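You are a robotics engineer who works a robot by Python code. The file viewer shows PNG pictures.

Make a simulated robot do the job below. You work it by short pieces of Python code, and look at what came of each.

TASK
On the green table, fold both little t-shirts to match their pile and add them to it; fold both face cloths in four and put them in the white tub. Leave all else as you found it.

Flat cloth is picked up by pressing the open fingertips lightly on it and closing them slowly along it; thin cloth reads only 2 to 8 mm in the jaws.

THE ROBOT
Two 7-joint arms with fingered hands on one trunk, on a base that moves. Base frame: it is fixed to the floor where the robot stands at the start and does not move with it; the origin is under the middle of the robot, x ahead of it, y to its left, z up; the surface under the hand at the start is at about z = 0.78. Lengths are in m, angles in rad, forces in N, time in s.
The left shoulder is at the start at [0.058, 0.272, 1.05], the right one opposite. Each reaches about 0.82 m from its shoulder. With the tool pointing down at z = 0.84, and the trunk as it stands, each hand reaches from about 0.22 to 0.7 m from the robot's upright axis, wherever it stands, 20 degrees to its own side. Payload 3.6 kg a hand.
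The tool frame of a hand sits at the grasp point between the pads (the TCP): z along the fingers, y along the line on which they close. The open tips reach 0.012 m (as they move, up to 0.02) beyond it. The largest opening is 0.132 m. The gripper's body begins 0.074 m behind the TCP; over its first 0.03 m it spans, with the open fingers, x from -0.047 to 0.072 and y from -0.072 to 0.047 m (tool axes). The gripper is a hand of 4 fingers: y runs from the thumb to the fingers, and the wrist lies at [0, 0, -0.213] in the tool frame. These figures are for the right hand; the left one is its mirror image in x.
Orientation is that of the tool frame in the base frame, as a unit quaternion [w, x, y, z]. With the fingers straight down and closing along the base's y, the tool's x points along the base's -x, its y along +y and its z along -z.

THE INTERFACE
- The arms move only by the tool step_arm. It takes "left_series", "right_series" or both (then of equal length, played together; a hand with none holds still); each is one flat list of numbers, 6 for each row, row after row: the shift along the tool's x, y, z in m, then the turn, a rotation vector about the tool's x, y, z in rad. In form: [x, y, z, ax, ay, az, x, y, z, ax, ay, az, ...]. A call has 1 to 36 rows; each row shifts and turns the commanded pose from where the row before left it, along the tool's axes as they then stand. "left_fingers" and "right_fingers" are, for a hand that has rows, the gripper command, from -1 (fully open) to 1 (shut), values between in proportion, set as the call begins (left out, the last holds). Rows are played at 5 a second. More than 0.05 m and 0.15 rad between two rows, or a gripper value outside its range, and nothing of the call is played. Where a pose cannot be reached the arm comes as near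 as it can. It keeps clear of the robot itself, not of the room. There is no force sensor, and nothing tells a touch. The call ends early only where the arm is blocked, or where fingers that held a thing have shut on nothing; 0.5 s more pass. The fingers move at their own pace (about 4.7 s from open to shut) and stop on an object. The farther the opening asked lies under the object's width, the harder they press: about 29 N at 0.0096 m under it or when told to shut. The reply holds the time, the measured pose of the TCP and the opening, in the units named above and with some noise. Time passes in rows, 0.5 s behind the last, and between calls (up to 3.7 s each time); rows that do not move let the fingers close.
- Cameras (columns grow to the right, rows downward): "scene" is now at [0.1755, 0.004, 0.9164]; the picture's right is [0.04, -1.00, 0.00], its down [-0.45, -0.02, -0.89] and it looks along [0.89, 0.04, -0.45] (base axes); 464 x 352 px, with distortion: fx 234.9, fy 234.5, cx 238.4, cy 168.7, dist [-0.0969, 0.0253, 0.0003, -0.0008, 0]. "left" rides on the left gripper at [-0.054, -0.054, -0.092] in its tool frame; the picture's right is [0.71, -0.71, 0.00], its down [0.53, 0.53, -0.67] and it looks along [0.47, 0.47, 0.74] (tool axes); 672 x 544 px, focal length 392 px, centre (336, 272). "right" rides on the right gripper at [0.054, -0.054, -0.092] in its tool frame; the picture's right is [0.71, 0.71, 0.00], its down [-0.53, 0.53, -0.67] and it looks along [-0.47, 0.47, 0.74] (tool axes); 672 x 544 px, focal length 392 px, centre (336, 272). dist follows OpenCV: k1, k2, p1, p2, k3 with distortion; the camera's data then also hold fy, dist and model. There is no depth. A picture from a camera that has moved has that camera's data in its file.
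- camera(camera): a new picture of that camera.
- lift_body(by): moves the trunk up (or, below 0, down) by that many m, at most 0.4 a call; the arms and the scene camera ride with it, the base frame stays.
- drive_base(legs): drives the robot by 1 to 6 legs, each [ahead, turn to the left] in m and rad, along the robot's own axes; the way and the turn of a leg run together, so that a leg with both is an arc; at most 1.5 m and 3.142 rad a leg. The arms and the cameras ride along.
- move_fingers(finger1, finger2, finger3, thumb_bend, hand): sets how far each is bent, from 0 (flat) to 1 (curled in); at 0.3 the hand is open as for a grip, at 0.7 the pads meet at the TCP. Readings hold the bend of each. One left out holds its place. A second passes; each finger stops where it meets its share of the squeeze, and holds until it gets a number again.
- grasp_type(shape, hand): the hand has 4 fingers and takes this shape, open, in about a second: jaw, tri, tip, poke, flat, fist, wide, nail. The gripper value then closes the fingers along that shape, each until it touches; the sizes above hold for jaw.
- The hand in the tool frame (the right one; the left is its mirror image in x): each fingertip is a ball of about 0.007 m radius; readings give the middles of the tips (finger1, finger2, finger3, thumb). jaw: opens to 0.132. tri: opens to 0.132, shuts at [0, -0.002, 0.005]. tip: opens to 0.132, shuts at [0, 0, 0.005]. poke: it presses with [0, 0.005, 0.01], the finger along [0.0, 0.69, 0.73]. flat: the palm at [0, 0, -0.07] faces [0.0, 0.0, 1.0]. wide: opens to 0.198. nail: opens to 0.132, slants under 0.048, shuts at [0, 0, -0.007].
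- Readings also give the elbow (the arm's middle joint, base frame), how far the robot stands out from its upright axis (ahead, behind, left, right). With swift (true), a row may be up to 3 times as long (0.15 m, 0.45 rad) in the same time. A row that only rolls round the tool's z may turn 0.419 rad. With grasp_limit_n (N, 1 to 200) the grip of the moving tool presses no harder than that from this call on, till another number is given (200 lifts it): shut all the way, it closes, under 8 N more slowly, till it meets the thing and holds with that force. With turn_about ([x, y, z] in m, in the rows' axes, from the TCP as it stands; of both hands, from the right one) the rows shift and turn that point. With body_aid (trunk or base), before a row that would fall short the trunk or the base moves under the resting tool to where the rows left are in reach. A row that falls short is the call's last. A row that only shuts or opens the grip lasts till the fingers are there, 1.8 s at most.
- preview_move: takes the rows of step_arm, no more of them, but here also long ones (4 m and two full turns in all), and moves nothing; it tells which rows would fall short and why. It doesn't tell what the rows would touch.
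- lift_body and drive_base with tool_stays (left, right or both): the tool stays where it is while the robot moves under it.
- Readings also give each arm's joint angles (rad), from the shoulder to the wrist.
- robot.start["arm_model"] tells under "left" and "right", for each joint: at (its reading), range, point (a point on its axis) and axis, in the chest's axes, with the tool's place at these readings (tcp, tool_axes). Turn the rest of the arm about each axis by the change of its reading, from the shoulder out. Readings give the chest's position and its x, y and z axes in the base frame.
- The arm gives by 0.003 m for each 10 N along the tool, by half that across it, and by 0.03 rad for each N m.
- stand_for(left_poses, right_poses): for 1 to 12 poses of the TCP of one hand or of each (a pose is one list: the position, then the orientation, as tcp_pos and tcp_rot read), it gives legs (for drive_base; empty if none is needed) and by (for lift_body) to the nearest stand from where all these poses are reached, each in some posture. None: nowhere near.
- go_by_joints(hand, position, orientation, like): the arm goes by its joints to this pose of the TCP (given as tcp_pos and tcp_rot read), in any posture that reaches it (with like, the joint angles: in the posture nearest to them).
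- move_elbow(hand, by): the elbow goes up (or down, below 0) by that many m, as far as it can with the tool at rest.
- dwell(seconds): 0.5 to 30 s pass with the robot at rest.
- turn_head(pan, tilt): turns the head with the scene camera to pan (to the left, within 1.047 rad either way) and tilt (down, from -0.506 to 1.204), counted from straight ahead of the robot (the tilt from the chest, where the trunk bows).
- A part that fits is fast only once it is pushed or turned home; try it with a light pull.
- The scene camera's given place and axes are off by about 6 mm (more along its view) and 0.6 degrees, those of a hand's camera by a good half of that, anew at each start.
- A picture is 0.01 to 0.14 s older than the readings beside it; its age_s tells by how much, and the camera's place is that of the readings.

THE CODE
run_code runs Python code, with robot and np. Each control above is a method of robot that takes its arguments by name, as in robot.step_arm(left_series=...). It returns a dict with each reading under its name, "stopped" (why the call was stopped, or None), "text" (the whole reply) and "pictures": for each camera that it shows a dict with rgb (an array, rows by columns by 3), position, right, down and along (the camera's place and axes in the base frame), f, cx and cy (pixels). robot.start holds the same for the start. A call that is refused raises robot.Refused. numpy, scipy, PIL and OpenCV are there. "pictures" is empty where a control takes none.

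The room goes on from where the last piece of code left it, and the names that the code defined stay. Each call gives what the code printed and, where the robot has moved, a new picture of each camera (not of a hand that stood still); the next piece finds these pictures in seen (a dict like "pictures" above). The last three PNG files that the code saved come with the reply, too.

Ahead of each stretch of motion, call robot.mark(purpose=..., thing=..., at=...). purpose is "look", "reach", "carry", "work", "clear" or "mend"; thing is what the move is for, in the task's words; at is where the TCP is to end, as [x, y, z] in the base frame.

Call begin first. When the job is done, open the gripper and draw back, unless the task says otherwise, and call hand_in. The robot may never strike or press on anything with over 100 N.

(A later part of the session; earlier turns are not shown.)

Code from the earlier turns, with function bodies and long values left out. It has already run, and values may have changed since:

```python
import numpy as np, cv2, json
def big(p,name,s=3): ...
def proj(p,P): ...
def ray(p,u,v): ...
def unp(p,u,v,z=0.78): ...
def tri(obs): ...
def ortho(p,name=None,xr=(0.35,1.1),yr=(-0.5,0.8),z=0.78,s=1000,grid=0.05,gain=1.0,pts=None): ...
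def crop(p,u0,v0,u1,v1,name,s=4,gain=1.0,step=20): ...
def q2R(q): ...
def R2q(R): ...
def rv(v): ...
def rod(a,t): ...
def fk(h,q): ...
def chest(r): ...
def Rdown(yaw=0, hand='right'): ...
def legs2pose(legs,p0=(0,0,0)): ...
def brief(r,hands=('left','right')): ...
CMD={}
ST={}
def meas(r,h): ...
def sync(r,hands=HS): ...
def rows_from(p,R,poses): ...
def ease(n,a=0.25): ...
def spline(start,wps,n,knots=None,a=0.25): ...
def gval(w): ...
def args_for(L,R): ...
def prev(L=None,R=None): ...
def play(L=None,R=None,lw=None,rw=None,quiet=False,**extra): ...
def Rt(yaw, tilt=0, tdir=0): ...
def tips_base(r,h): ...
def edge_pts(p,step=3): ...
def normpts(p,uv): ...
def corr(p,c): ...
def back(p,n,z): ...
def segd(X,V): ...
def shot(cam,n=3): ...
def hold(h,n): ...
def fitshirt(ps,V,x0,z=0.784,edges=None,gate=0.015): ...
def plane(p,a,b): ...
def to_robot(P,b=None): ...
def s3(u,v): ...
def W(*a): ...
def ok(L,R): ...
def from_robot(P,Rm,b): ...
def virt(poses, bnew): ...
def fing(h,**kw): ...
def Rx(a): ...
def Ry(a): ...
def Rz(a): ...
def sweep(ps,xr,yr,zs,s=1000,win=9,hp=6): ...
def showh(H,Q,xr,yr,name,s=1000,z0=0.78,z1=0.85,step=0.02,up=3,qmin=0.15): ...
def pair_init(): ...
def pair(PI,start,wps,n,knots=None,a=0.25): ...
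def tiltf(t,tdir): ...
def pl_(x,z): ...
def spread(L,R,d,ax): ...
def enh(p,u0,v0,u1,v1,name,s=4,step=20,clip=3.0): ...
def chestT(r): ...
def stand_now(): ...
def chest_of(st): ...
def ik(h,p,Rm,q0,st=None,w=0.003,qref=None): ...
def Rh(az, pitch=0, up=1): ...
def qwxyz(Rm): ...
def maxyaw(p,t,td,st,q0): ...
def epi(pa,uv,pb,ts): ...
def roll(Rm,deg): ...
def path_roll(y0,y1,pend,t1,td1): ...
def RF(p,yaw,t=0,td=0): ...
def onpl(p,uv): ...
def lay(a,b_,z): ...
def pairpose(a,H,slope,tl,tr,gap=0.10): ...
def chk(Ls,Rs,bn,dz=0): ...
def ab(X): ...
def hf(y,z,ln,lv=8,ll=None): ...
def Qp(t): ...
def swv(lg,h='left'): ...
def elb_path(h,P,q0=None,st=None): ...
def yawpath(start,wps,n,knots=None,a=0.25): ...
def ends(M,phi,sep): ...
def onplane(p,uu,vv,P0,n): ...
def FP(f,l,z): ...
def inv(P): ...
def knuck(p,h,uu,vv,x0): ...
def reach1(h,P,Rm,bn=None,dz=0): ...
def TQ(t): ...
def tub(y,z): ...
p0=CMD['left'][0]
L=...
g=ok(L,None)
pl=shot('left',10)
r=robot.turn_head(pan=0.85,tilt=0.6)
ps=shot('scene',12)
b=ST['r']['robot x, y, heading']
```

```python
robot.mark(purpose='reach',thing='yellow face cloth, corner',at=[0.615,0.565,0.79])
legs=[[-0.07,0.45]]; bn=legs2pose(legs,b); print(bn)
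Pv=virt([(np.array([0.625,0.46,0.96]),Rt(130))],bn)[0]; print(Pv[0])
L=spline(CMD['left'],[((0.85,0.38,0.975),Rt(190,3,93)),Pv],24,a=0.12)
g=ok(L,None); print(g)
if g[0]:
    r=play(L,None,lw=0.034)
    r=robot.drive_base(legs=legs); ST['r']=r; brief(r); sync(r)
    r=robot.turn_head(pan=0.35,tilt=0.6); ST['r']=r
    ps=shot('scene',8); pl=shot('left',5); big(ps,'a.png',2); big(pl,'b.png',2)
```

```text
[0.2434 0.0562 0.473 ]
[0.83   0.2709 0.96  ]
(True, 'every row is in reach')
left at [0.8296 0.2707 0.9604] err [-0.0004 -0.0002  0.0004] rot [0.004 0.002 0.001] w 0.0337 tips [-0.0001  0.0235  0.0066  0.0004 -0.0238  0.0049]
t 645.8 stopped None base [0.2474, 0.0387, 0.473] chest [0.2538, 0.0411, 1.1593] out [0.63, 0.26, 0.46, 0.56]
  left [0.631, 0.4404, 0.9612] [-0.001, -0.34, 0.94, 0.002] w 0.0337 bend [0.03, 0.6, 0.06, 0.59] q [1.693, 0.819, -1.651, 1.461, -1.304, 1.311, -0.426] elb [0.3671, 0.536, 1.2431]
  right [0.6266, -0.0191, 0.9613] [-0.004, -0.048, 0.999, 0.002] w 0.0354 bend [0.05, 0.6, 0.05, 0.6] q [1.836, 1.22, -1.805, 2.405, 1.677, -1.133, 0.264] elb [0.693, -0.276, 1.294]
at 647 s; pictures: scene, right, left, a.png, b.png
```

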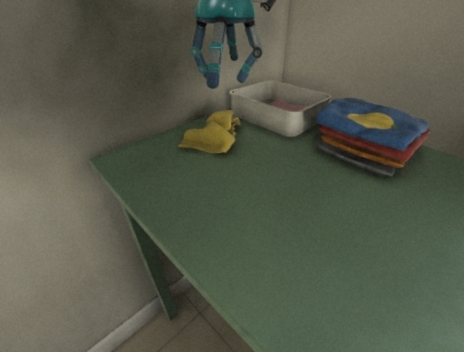

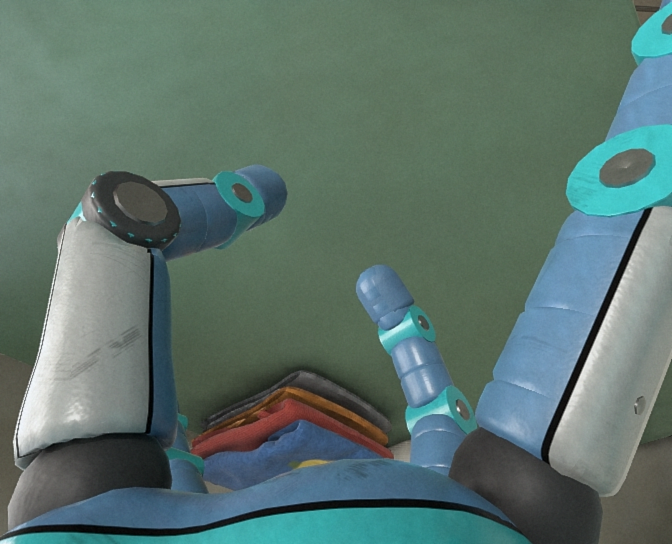

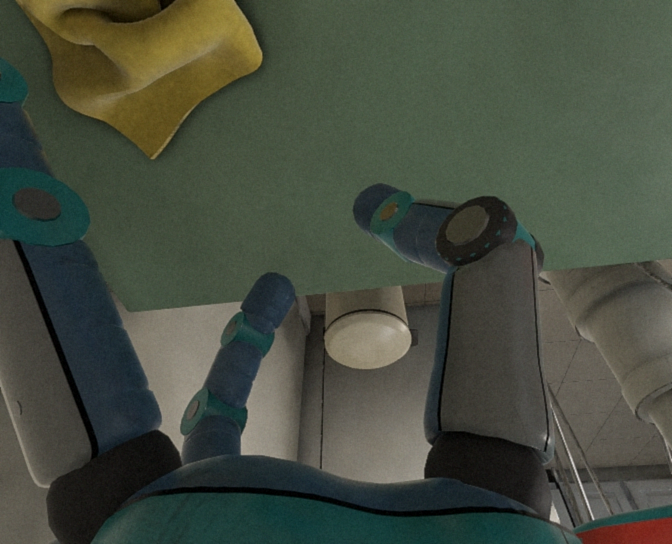

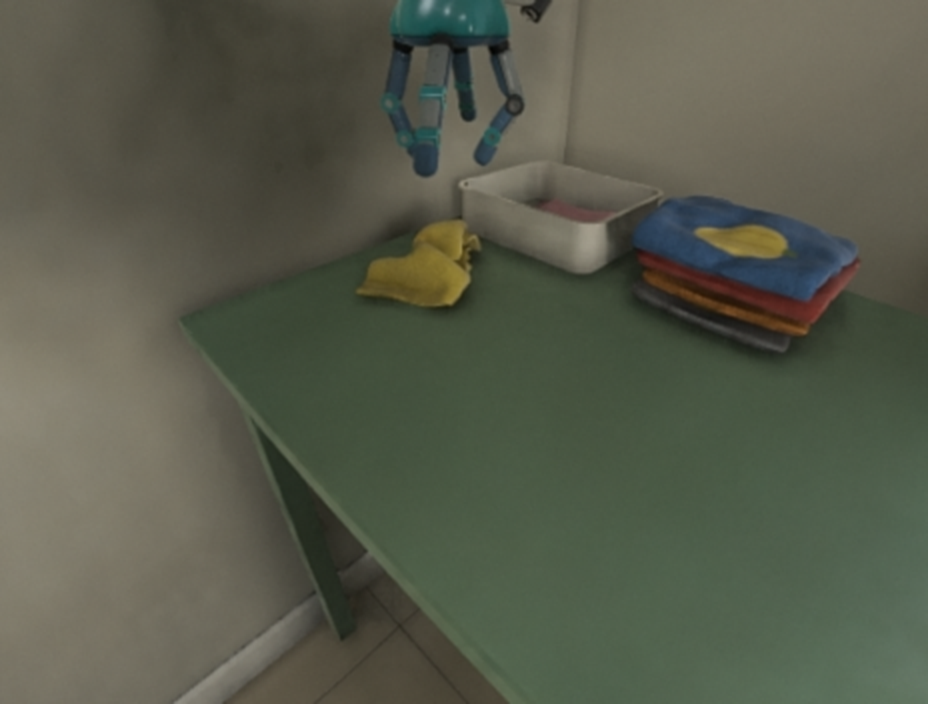

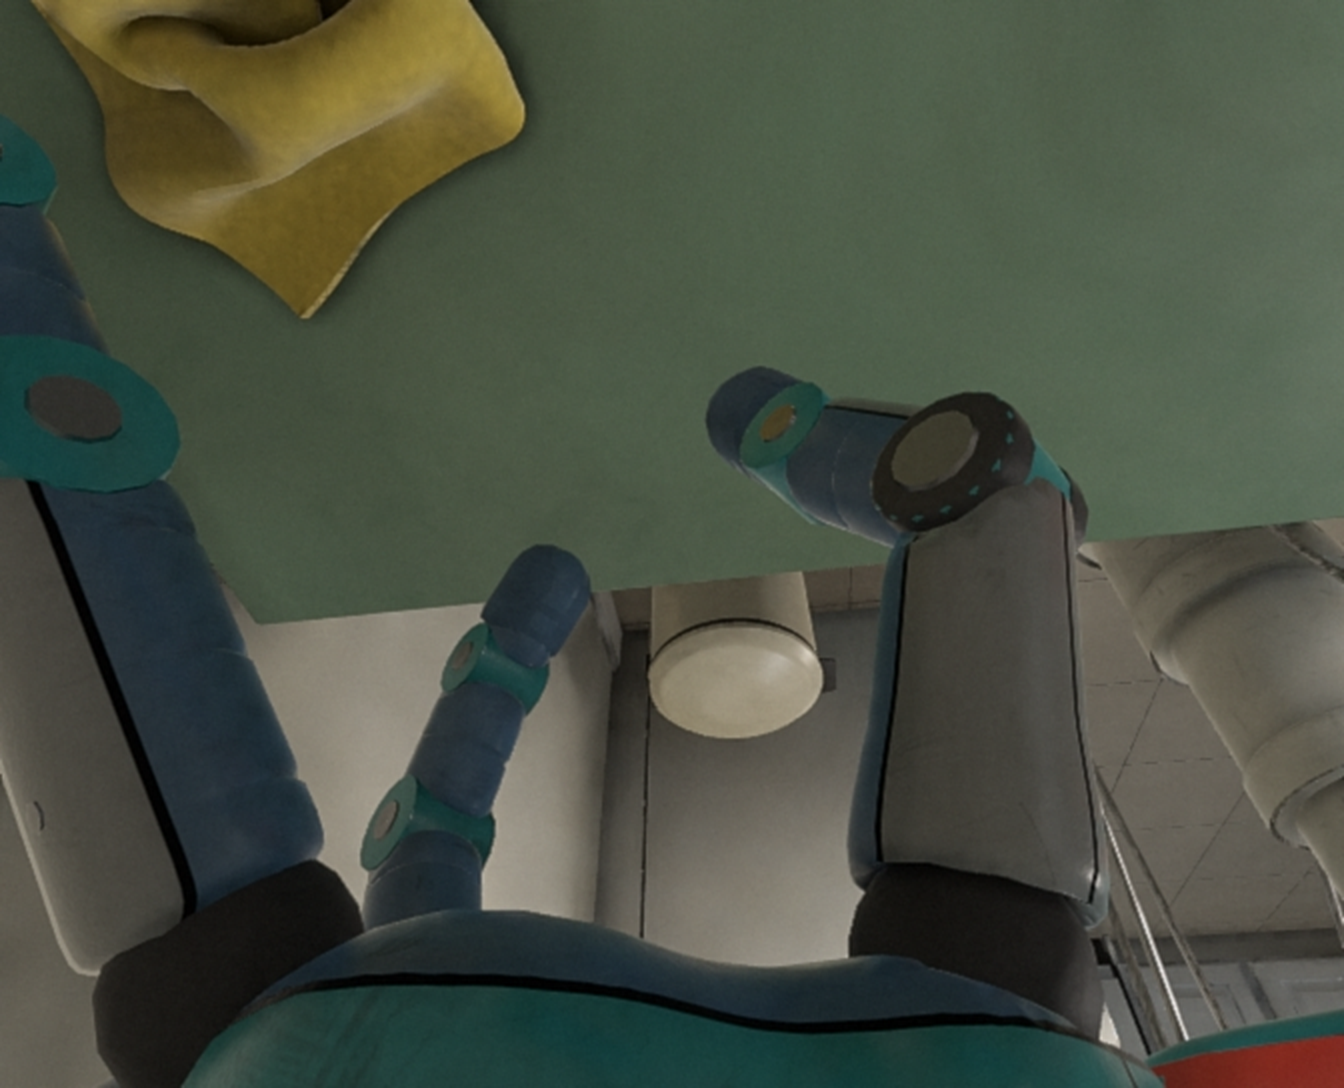

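```python
Ay=tri([(pl,153,158),(ps,178.5,146)]); print(Ay)
print('knee',tri([(pl,261,58),(ps,226,153)]),'hump',tri([(pl,100,98),(ps,190,130)]))
ortho(pl,'a.png',xr=(0.54,0.76),yr=(0.44,0.68),z=0.79,s=3600,gain=1.8,grid=0.02)
L=spline(CMD['left'],[((0.615,0.50,0.925),Rt(70)),((0.612,0.555,0.86),Rt(12))],17,a=0.15)
L2=spline(L[-1],[((0.618,0.567,0.79),Rt(12))],4)
print(ok(L+L2,None),[(x[0].round(2).tolist(),x[1][6].round(2)) for x in elb_path('left',L+L2)[::4]])
```

```text
(array([0.5996, 0.572 , 0.7891]), [array([ 2.1, -2.8]), array([-1. , -0.6])])
knee (array([0.6585, 0.4782, 0.7888]), [array([ 4.9, -6.3]), array([-2.1, -0.7])]) hump (array([0.6449, 0.5829, 0.8079]), [array([-2. ,  2.9]), array([0.8, 0.5])])
(True, 'every row is in reach') [([0.36, 0.53, 1.24], np.float64(-0.49)), ([0.35, 0.55, 1.23], np.float64(-1.06)), ([0.34, 0.56, 1.21], np.float64(-1.73)), ([0.34, 0.56, 1.18], np.float64(-2.37)), ([0.34, 0.56, 1.17], np.float64(-2.81)), ([0.35, 0.54, 1.12], np.float64(-2.93))]
at 647 s; pictures: scene, a.png
```

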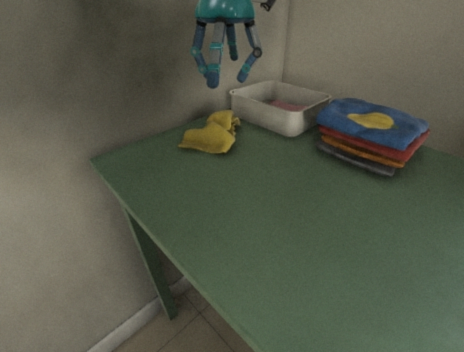

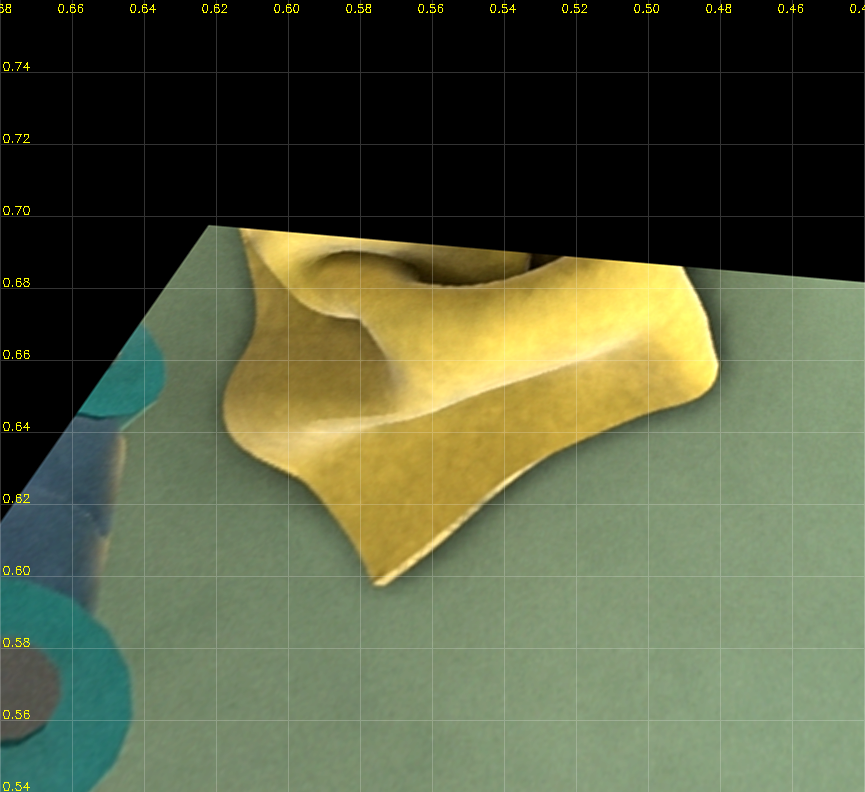

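```python
QA=Rt(20,3,20); A=np.array([0.624,0.573,0.788])
L=spline(CMD['left'],[((0.618,0.505,0.92),Rt(72)),(A+[-0.003,-0.003,0.05],QA)],17,a=0.15)
g=ok(L+spline(L[-1],[(A,QA)],4),None); print(g)
if g[0]:
    r=play(L,None,lw=0.03); brief(r,('left',))
    pl=shot('left',5); enh(pl,160,60,520,380,'a.png',s=3)
    print(proj(pl,[[0.599,0.573,0.789],[0.6035,0.5655,0.784],[0.645,0.5805,0.79]]))
    ortho(pl,'b.png',xr=(0.54,0.80),yr=(0.44,0.68),z=0.79,s=3200,gain=1.8,grid=0.02)
```

```text
(True, 'every row is in reach')
left at [0.6211 0.57   0.8378] err [ 0.0001  0.     -0.0002] rot [ 0.004 -0.    -0.004] w 0.0303 tips [ 0.0002  0.0216  0.005   0.0001 -0.0231  0.0049]
t 650.9 stopped None base [0.2474, 0.0387, 0.473] chest [0.2541, 0.0413, 1.1601] out [0.63, 0.25, 0.5, 0.56]
  left [0.6211, 0.57, 0.8378] [0.014, 0.575, 0.818, 0.023] w 0.0303 bend [0.05, 0.61, 0.07, 0.61] q [1.368, 0.855, -1.599, 1.183, -1.468, 1.141, -2.679] elb [0.3398, 0.5651, 1.1559]
[[383.5062 170.218 ]
 [365.5054 152.3945]
 [291.4631 223.3868]]
at 651 s; pictures: scene, left, a.png, b.png
```

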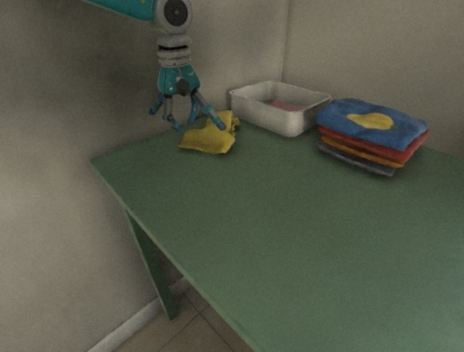

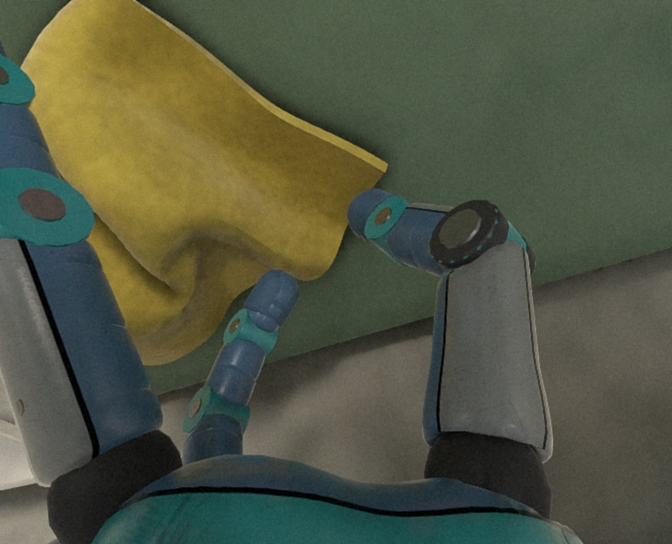

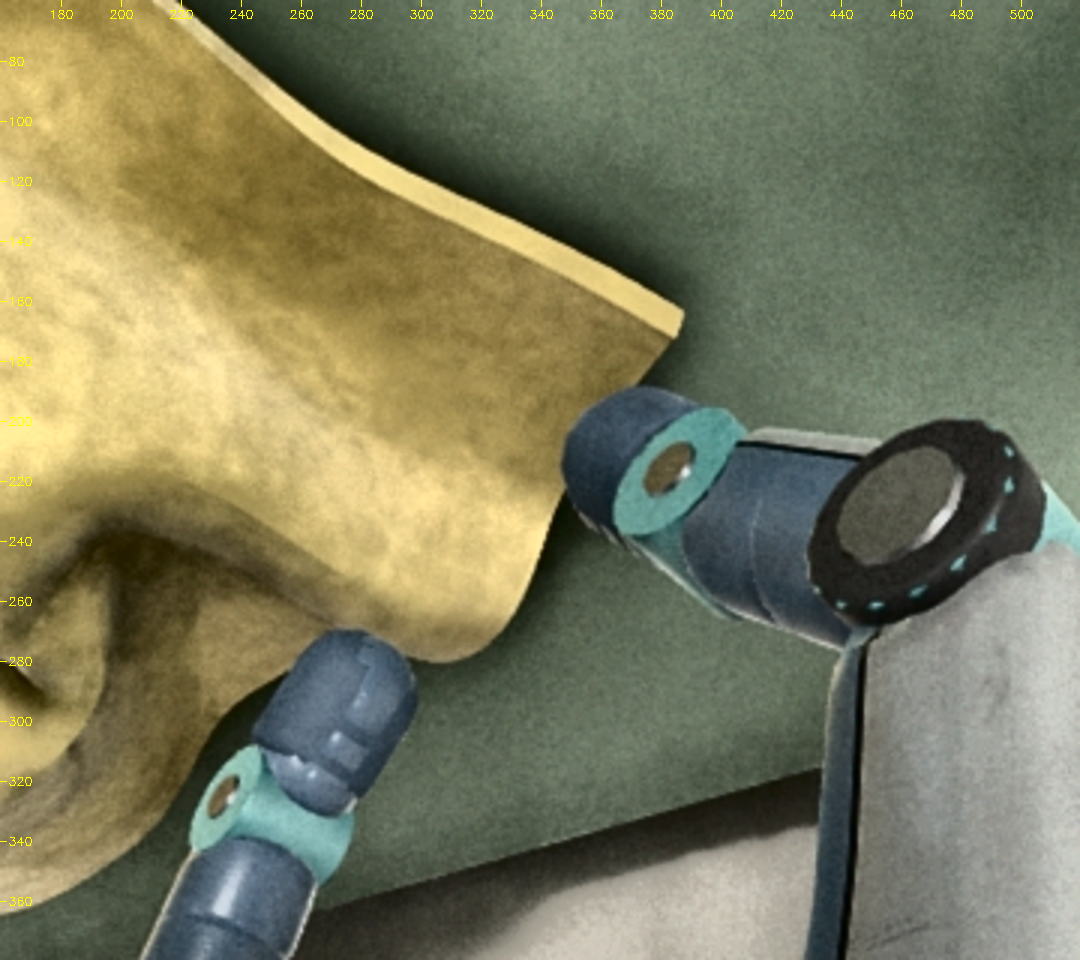

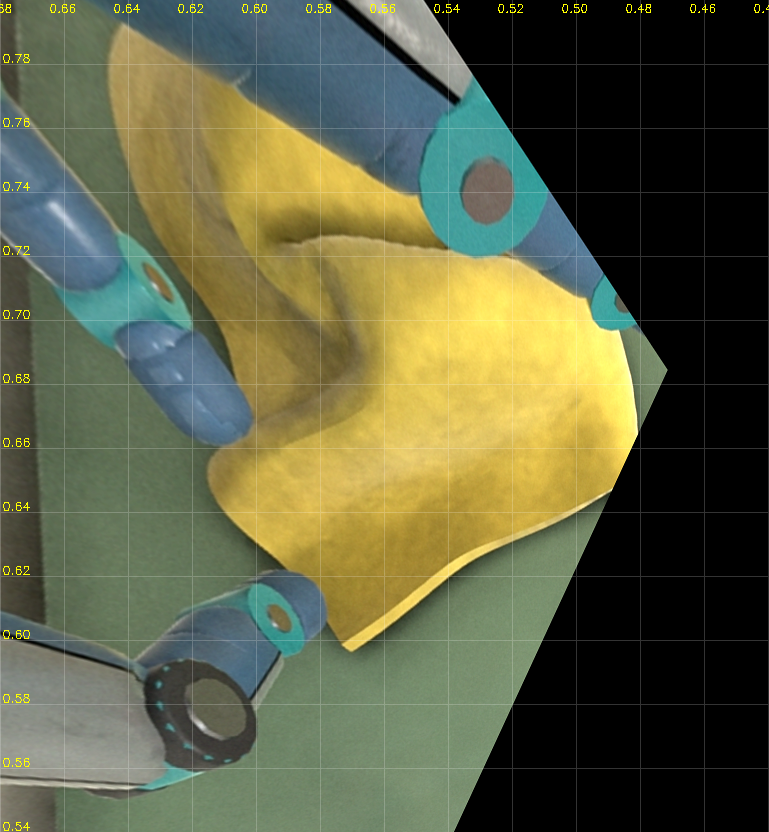

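```python
A=np.array([0.626,0.5705,0.7885])
r=play(spline(CMD['left'],[(A,QA)],6,a=0.35),None); print(tips_base(r,'left'),r['left_elbow'])
pl=shot('left',3); enh(pl,180,80,500,380,'a.png',s=2)
r=fing('left',finger1=0.0,finger2=0.75,finger3=0.0,thumb_bend=0.76)
robot.mark(purpose='carry',thing='yellow face cloth, hang it by its corner',at=[0.70,0.22,1.16])
r=play(spline(CMD['left'],[(A+[-0.004,-0.012,0.05],Rt(24))],6),None); print(r['left_bend'])
pl=shot('left',3); enh(pl,180,80,500,380,'b.png',s=3)
```

```text
left at [0.626  0.5707 0.793 ] err [0.     0.0002 0.0045] rot [ 0.004 -0.    -0.002] w 0.0309 tips [ 0.0002  0.0216  0.005   0.0003 -0.0208  0.0034]
[[0.6582 0.4796 0.802 ]
 [0.6465 0.5783 0.7892]
 [0.5934 0.6592 0.8017]
 [0.6065 0.564  0.7885]] [0.3521, 0.5521, 1.1263]
left w 0.083 bend [0.01, 0.67, 0.0, 0.68] tips [[-0.0975, 0.0002, -0.0096], [-0.0006, 0.0122, 0.0055], [0.0979, 0.0001, -0.0115], [0.001, -0.0041, 0.0031]] at [0.6286, 0.5712, 0.7922] None
left at [0.6221 0.559  0.8383] err [ 0.0001  0.0005 -0.0002] rot [-0.001  0.003  0.001] w 0.083 tips [ 0.0003  0.0119  0.0048  0.001  -0.0041  0.0031]
[0.0, 0.68, 0.0, 0.69]
at 655 s; pictures: scene, left, a.png, b.png
```

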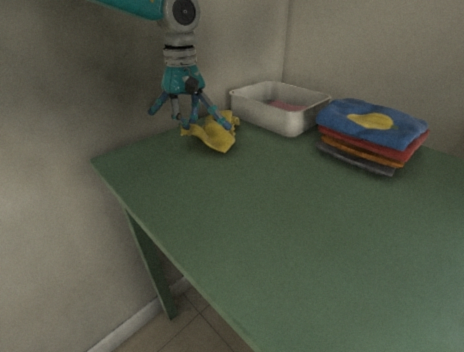

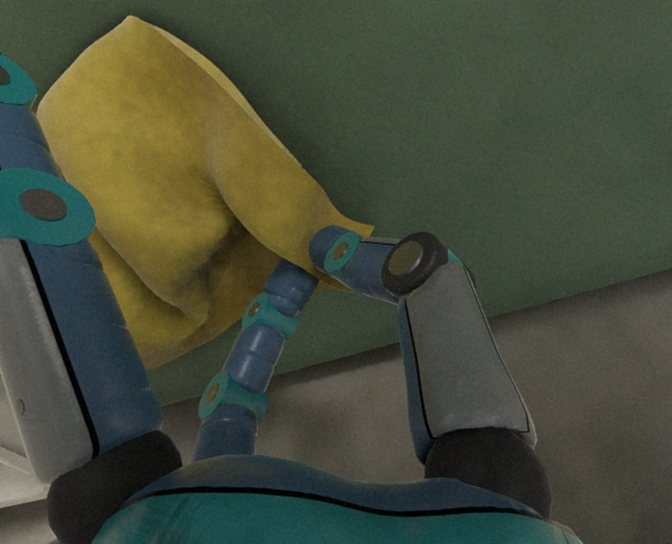

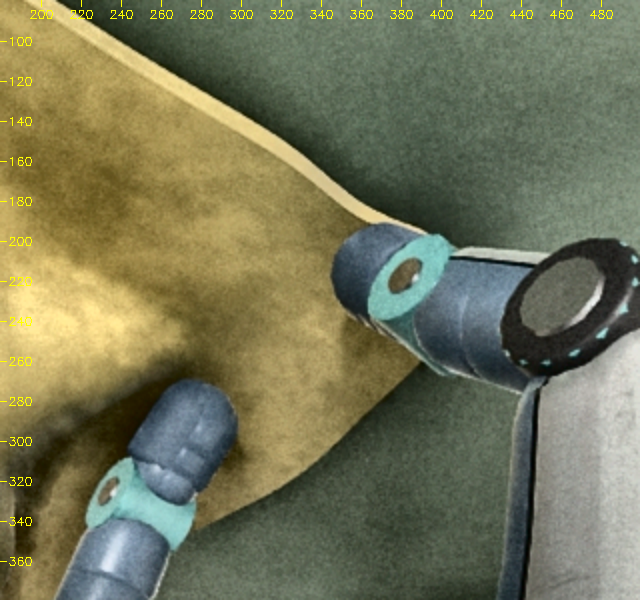

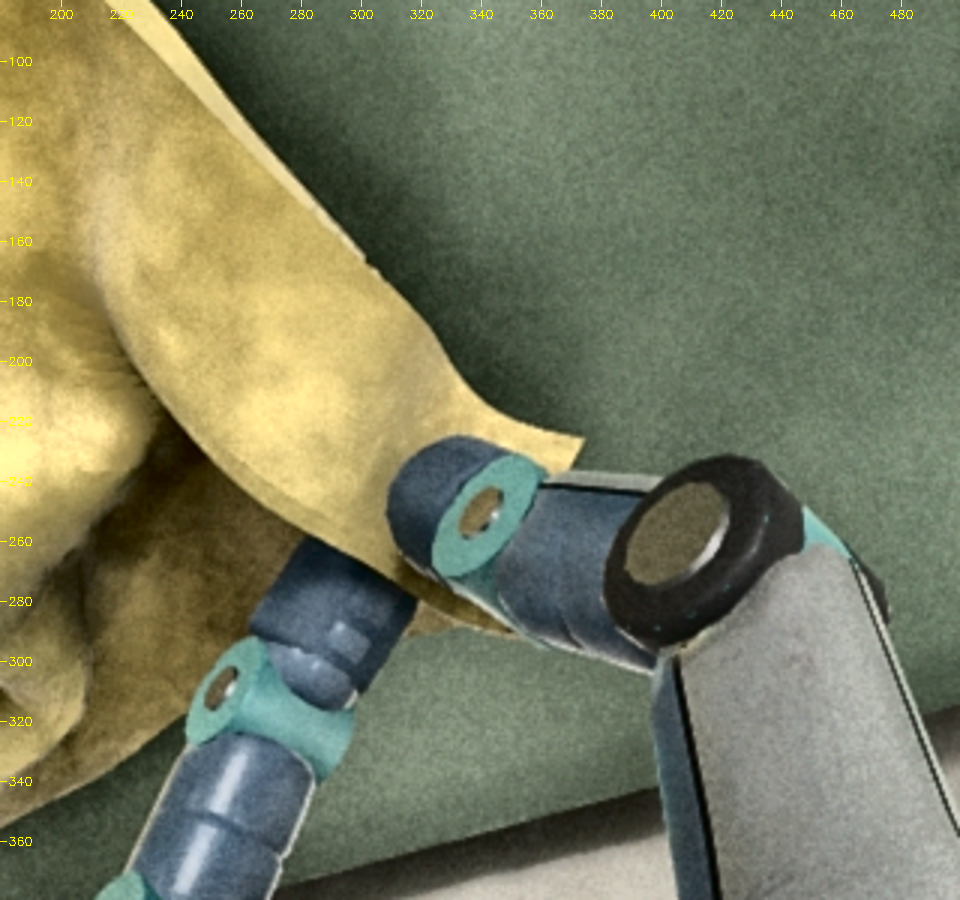

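```python
b=ST['r']['robot x, y, heading']; hd=np.degrees(b[2])
def RP(f,l,z): return from_robot([f,l,z],np.eye(3),b)[0]
L=spline(CMD['left'],[((0.625,0.52,0.93),Rt(32)),((0.605,0.42,1.07),Rt(45,3,-130)),(RP(0.405,0.085,1.16),Rt(hd+28,6,hd-150))],22,a=0.18)
R=spline(CMD['right'],[(RP(0.335,-0.16,0.965),Rt(hd+35,38,hd+85)),(RP(0.335,-0.115,0.96),Rh(hd+75,18))],22,a=0.18)
g=ok(L,R); print(g,[x[0].round(2).tolist() for x in elb_path('left',L)[::4]],elb_path('right',R)[-1][0])
legs=[[0.064,-0.45]]; print(legs2pose(legs,b))
if g[0]:
    r=play(L,R,rw=0.032); brief(r)
    ps=shot('scene',3); big(ps,'a.png',2)
```

```text
(True, 'every row is in reach') [[0.35, 0.55, 1.15], [0.35, 0.55, 1.19], [0.34, 0.55, 1.24], [0.34, 0.54, 1.28], [0.35, 0.51, 1.31], [0.35, 0.49, 1.34]] [ 0.6532 -0.3818  1.1218]
[0.3089 0.0543 0.023 ]
left at [0.5699 0.299  1.1599] err [ 0.0007  0.0001 -0.0001] rot [0.002 0.004 0.001] w 0.0836 tips [ 0.0003  0.0119  0.0048  0.001  -0.0041  0.0031]
right at [0.5983 0.0898 0.9599] err [ 0.0003  0.0009 -0.0001] rot [-0.002 -0.     0.001] w 0.032 tips [ 0.0005  0.0228  0.0048  0.0002 -0.0219  0.0052]
t 659.8 stopped None base [0.2474, 0.0388, 0.473] chest [0.254, 0.0413, 1.1598] out [0.47, 0.26, 0.42, 0.62]
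  left [0.5699, 0.299, 1.1599] [-0.016, 0.299, 0.953, -0.05] w 0.0836 bend [0.0, 0.68, 0.0, 0.69] q [2.018, 0.815, -1.401, 1.613, -0.956, 1.616, -1.414] elb [0.357, 0.4959, 1.3419]
  right [0.5983, 0.0898, 0.9599] [-0.457, 0.509, 0.63, 0.369] w 0.032 bend [0.05, 0.61, 0.06, 0.61] q [0.819, 1.342, -1.292, 2.37, 2.344, -0.042, 0.323] elb [0.6599, -0.3798, 1.1262]
at 661 s; pictures: scene, right, left, a.png
```

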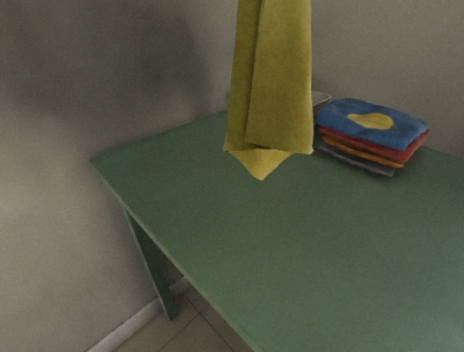

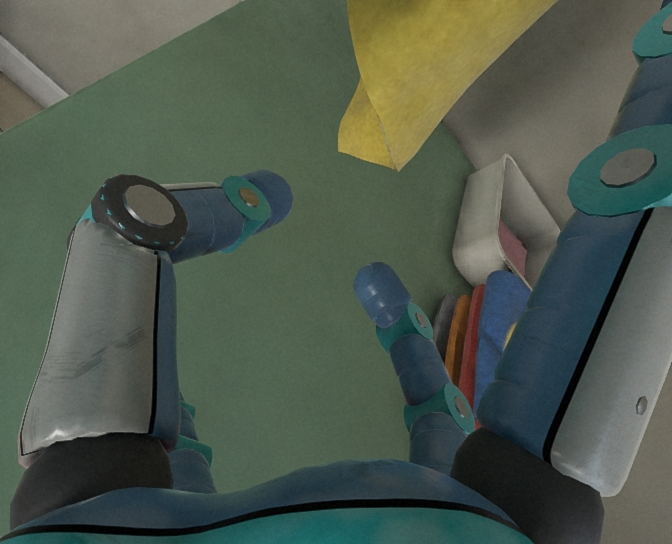

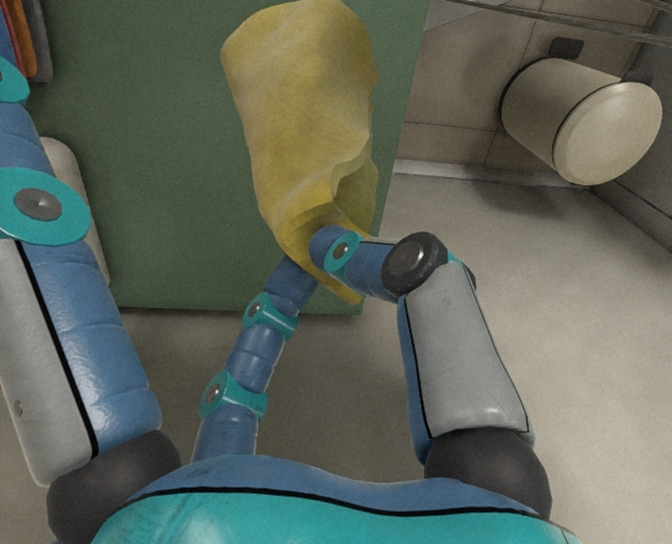

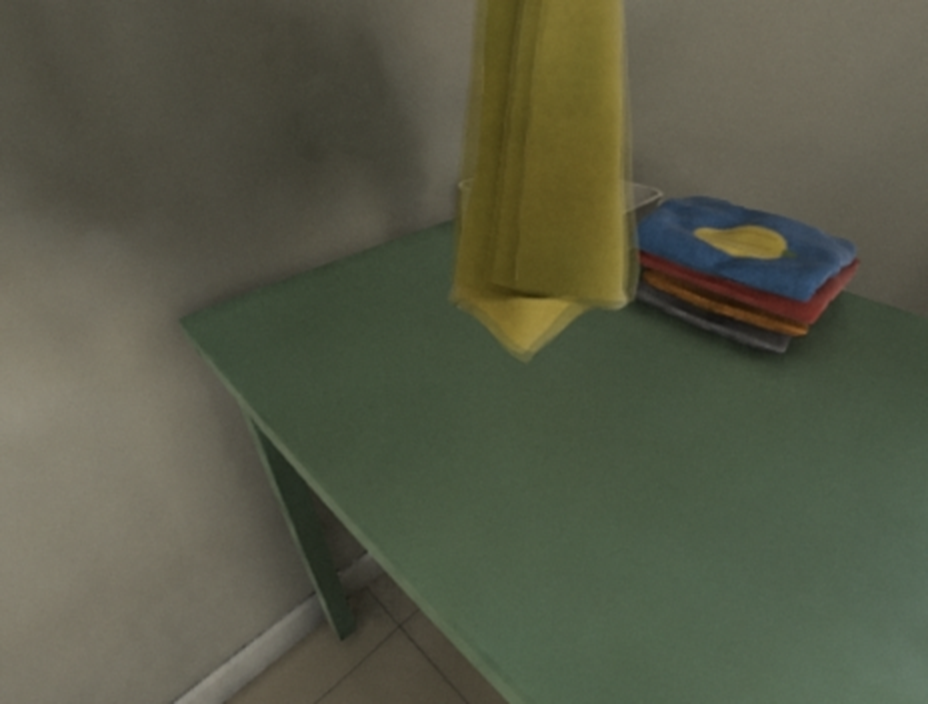

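```python
r=robot.drive_base(legs=legs); ST['r']=r; brief(r); sync(r)
b=ST['r']['robot x, y, heading']; hd=np.degrees(b[2])
r=robot.turn_head(pan=0.05,tilt=0.55); ST['r']=r
ps=shot('scene',4); pl=shot('left',4); pr=shot('right',3); big(ps,'a.png',2); enh(pl,190,0,430,320,'b.png',s=4,clip=2.5)
```

```text
t 666.0 stopped None base [0.3092, 0.0706, 0.021] chest [0.3144, 0.0719, 1.1601] out [0.47, 0.26, 0.42, 0.63]
  left [0.7113, 0.1659, 1.1601] [-0.026, 0.505, 0.862, -0.045] w 0.085 bend [0.0, 0.68, 0.0, 0.69] q [2.018, 0.812, -1.401, 1.611, -0.958, 1.616, -1.414] elb [0.604, 0.4362, 1.3421]
  right [0.6451, -0.0356, 0.9595] [-0.363, 0.637, 0.5, 0.462] w 0.032 bend [0.05, 0.61, 0.06, 0.61] q [0.808, 1.346, -1.281, 2.37, 2.344, -0.047, 0.321] elb [0.4952, -0.485, 1.125]
at 673 s; pictures: scene, right, left, a.png, b.png
```

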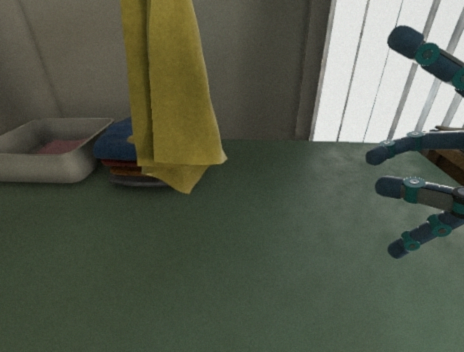

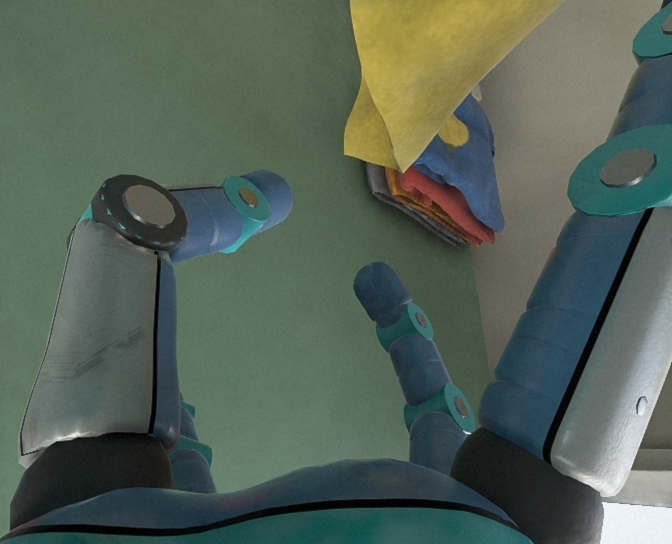

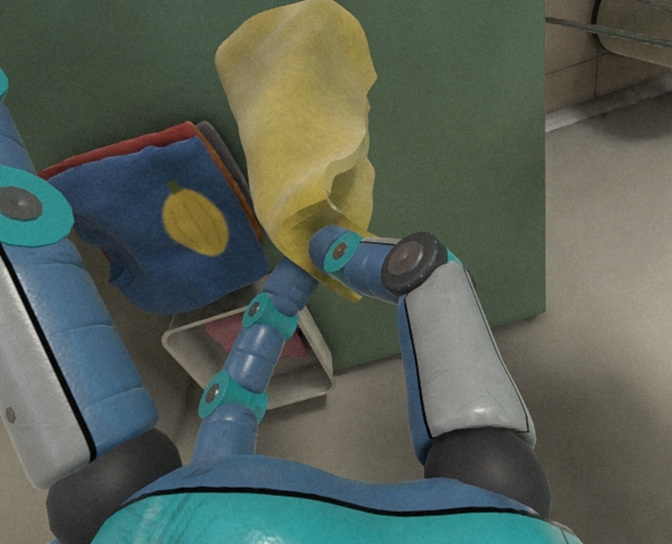

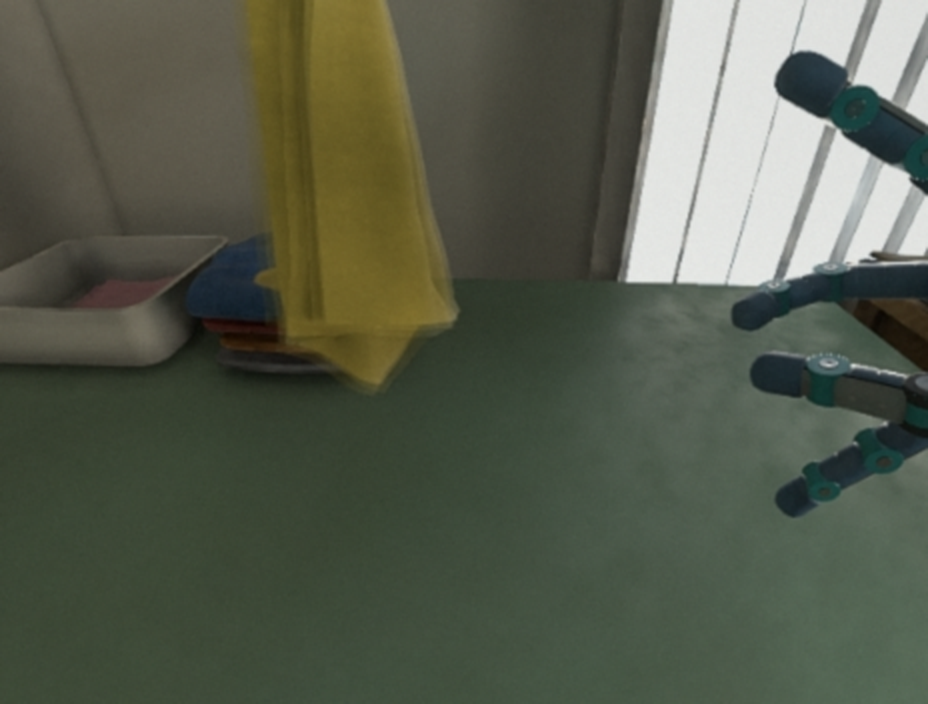

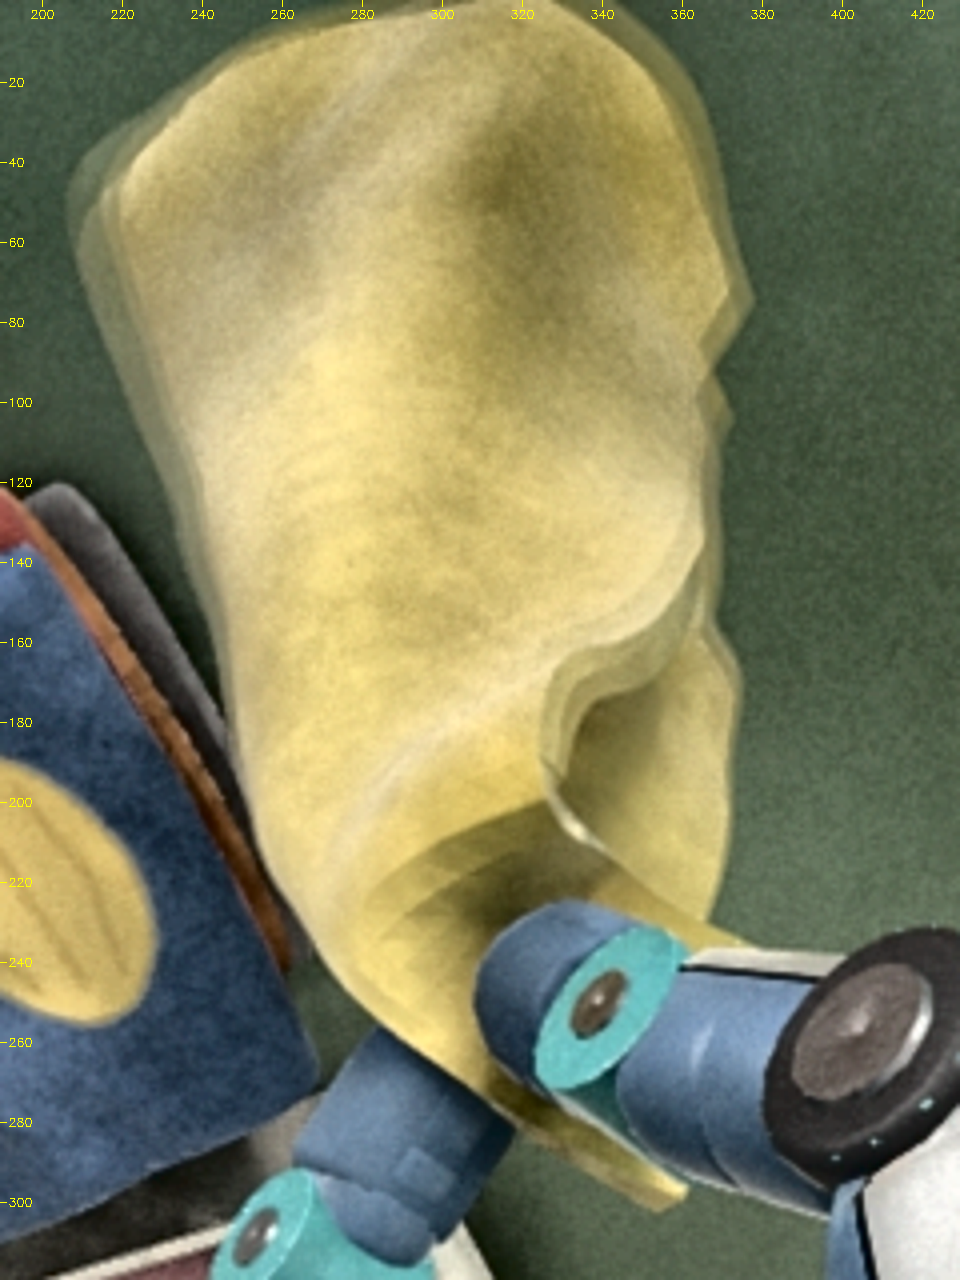

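```python
robot.mark(purpose='work',thing='yellow face cloth, turn its corner to the right hand',at=[0.70,0.16,1.165])
p0=CMD['left'][0]; pe=np.array([0.70,0.16,1.165])
L=spline(CMD['left'],[(p0*0.66+pe*0.34,Rt(hd+72,6,hd-106)),(p0*0.33+pe*0.67,Rt(hd+115,6,hd-63)),(pe,Rt(hd+158,6,hd-20))],24,a=0.3)
g=ok(L,None); print(g)
if g[0]:
    r=play(L+[L[-1]]*3,None); brief(r,('left',))
    ps=shot('scene',1); pl=shot('left',1); pr=shot('right',1); big(ps,'a.png',2); enh(pl,190,0,430,320,'b.png',s=4,clip=2.5); big(pr,'c.png',2)
```

```text
(True, 'every row is in reach')
left at [0.6999 0.16   1.1649] err [-0.0001 -0.     -0.0001] rot [-0.001 -0.002  0.003] w 0.085 tips [-0.0004  0.01    0.0052  0.001  -0.0041  0.0031]
t 679.5 stopped None base [0.3091, 0.0706, 0.021] chest [0.3141, 0.0717, 1.1605] out [0.48, 0.26, 0.41, 0.63]
  left [0.6999, 0.16, 1.1649] [0.032, -0.568, 0.821, -0.043] w 0.085 bend [0.0, 0.68, 0.0, 0.69] q [2.389, 0.843, -1.815, 1.787, -0.846, 1.276, 0.817] elb [0.5441, 0.4203, 1.422]
at 680 s; pictures: scene, left, a.png, b.png, c.png
```

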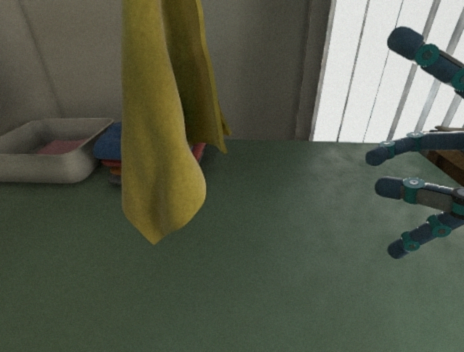

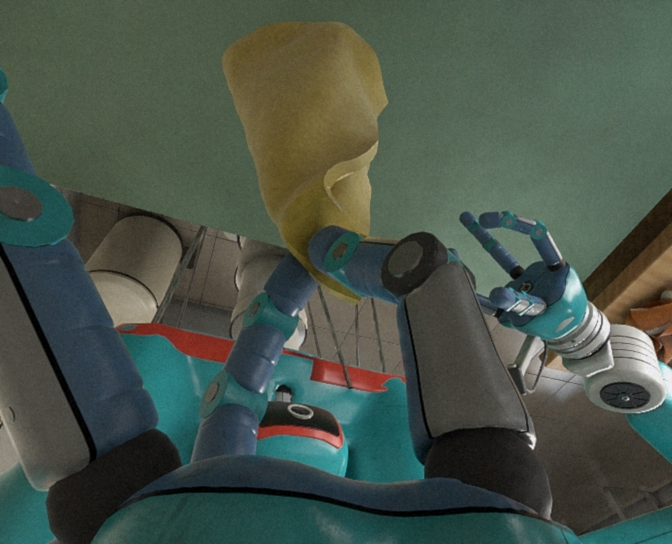

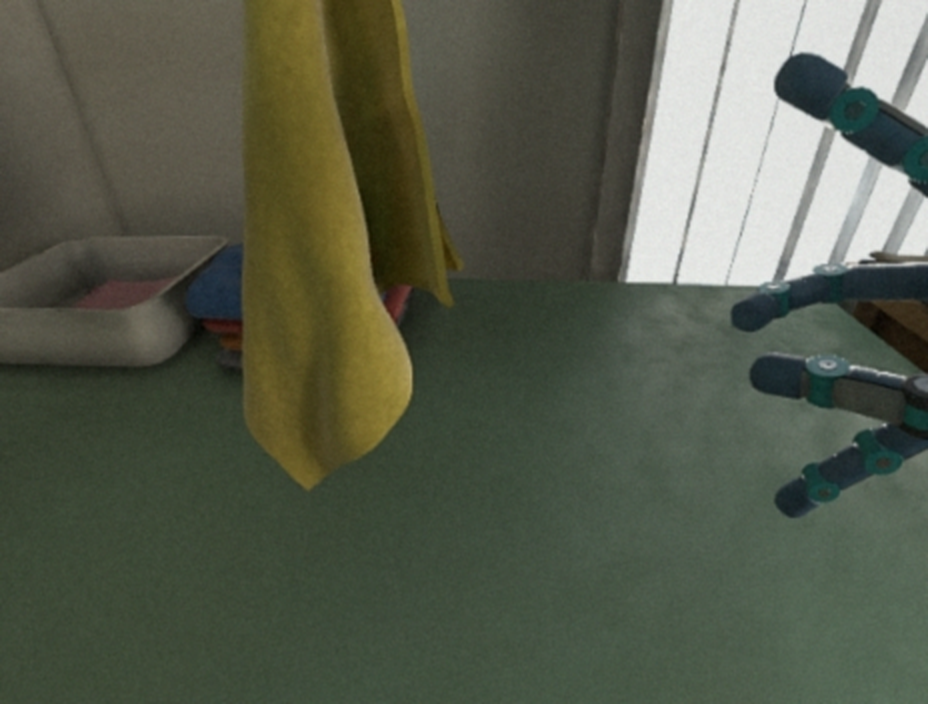

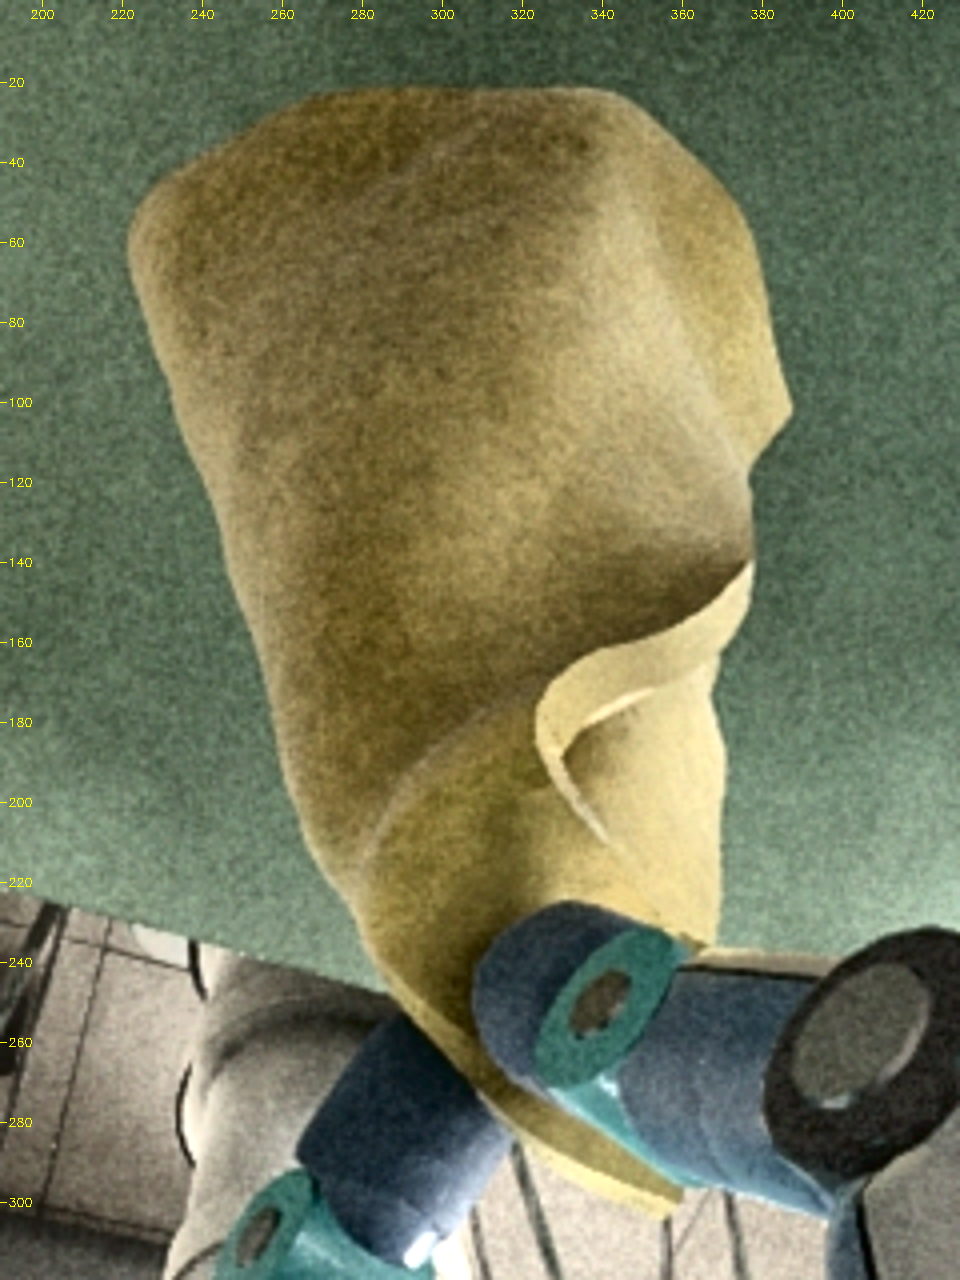

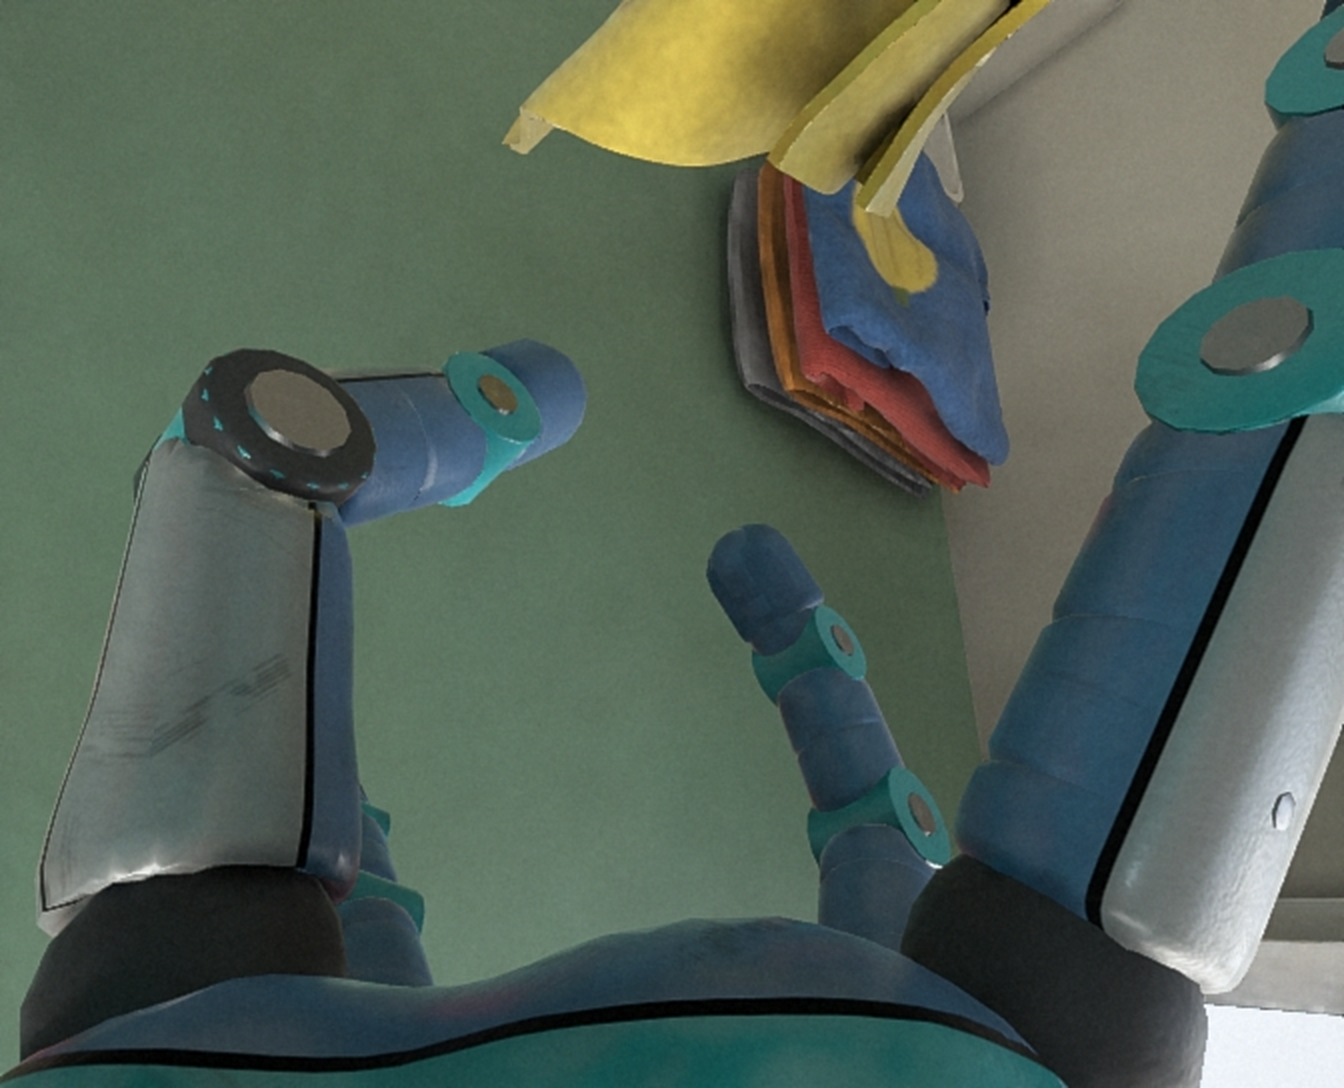

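```python
ps=shot('scene',1); pr=shot('right',1); pl=shot('left',1)
enh(ps,170,60,260,180,'a.png',s=9,step=10,clip=2); enh(pr,360,0,540,130,'b.png',s=6,step=10,clip=2); enh(pl,320,10,420,200,'c.png',s=6,step=10,clip=2)
```

```text
at 680 s; pictures: a.png, b.png, c.png
```

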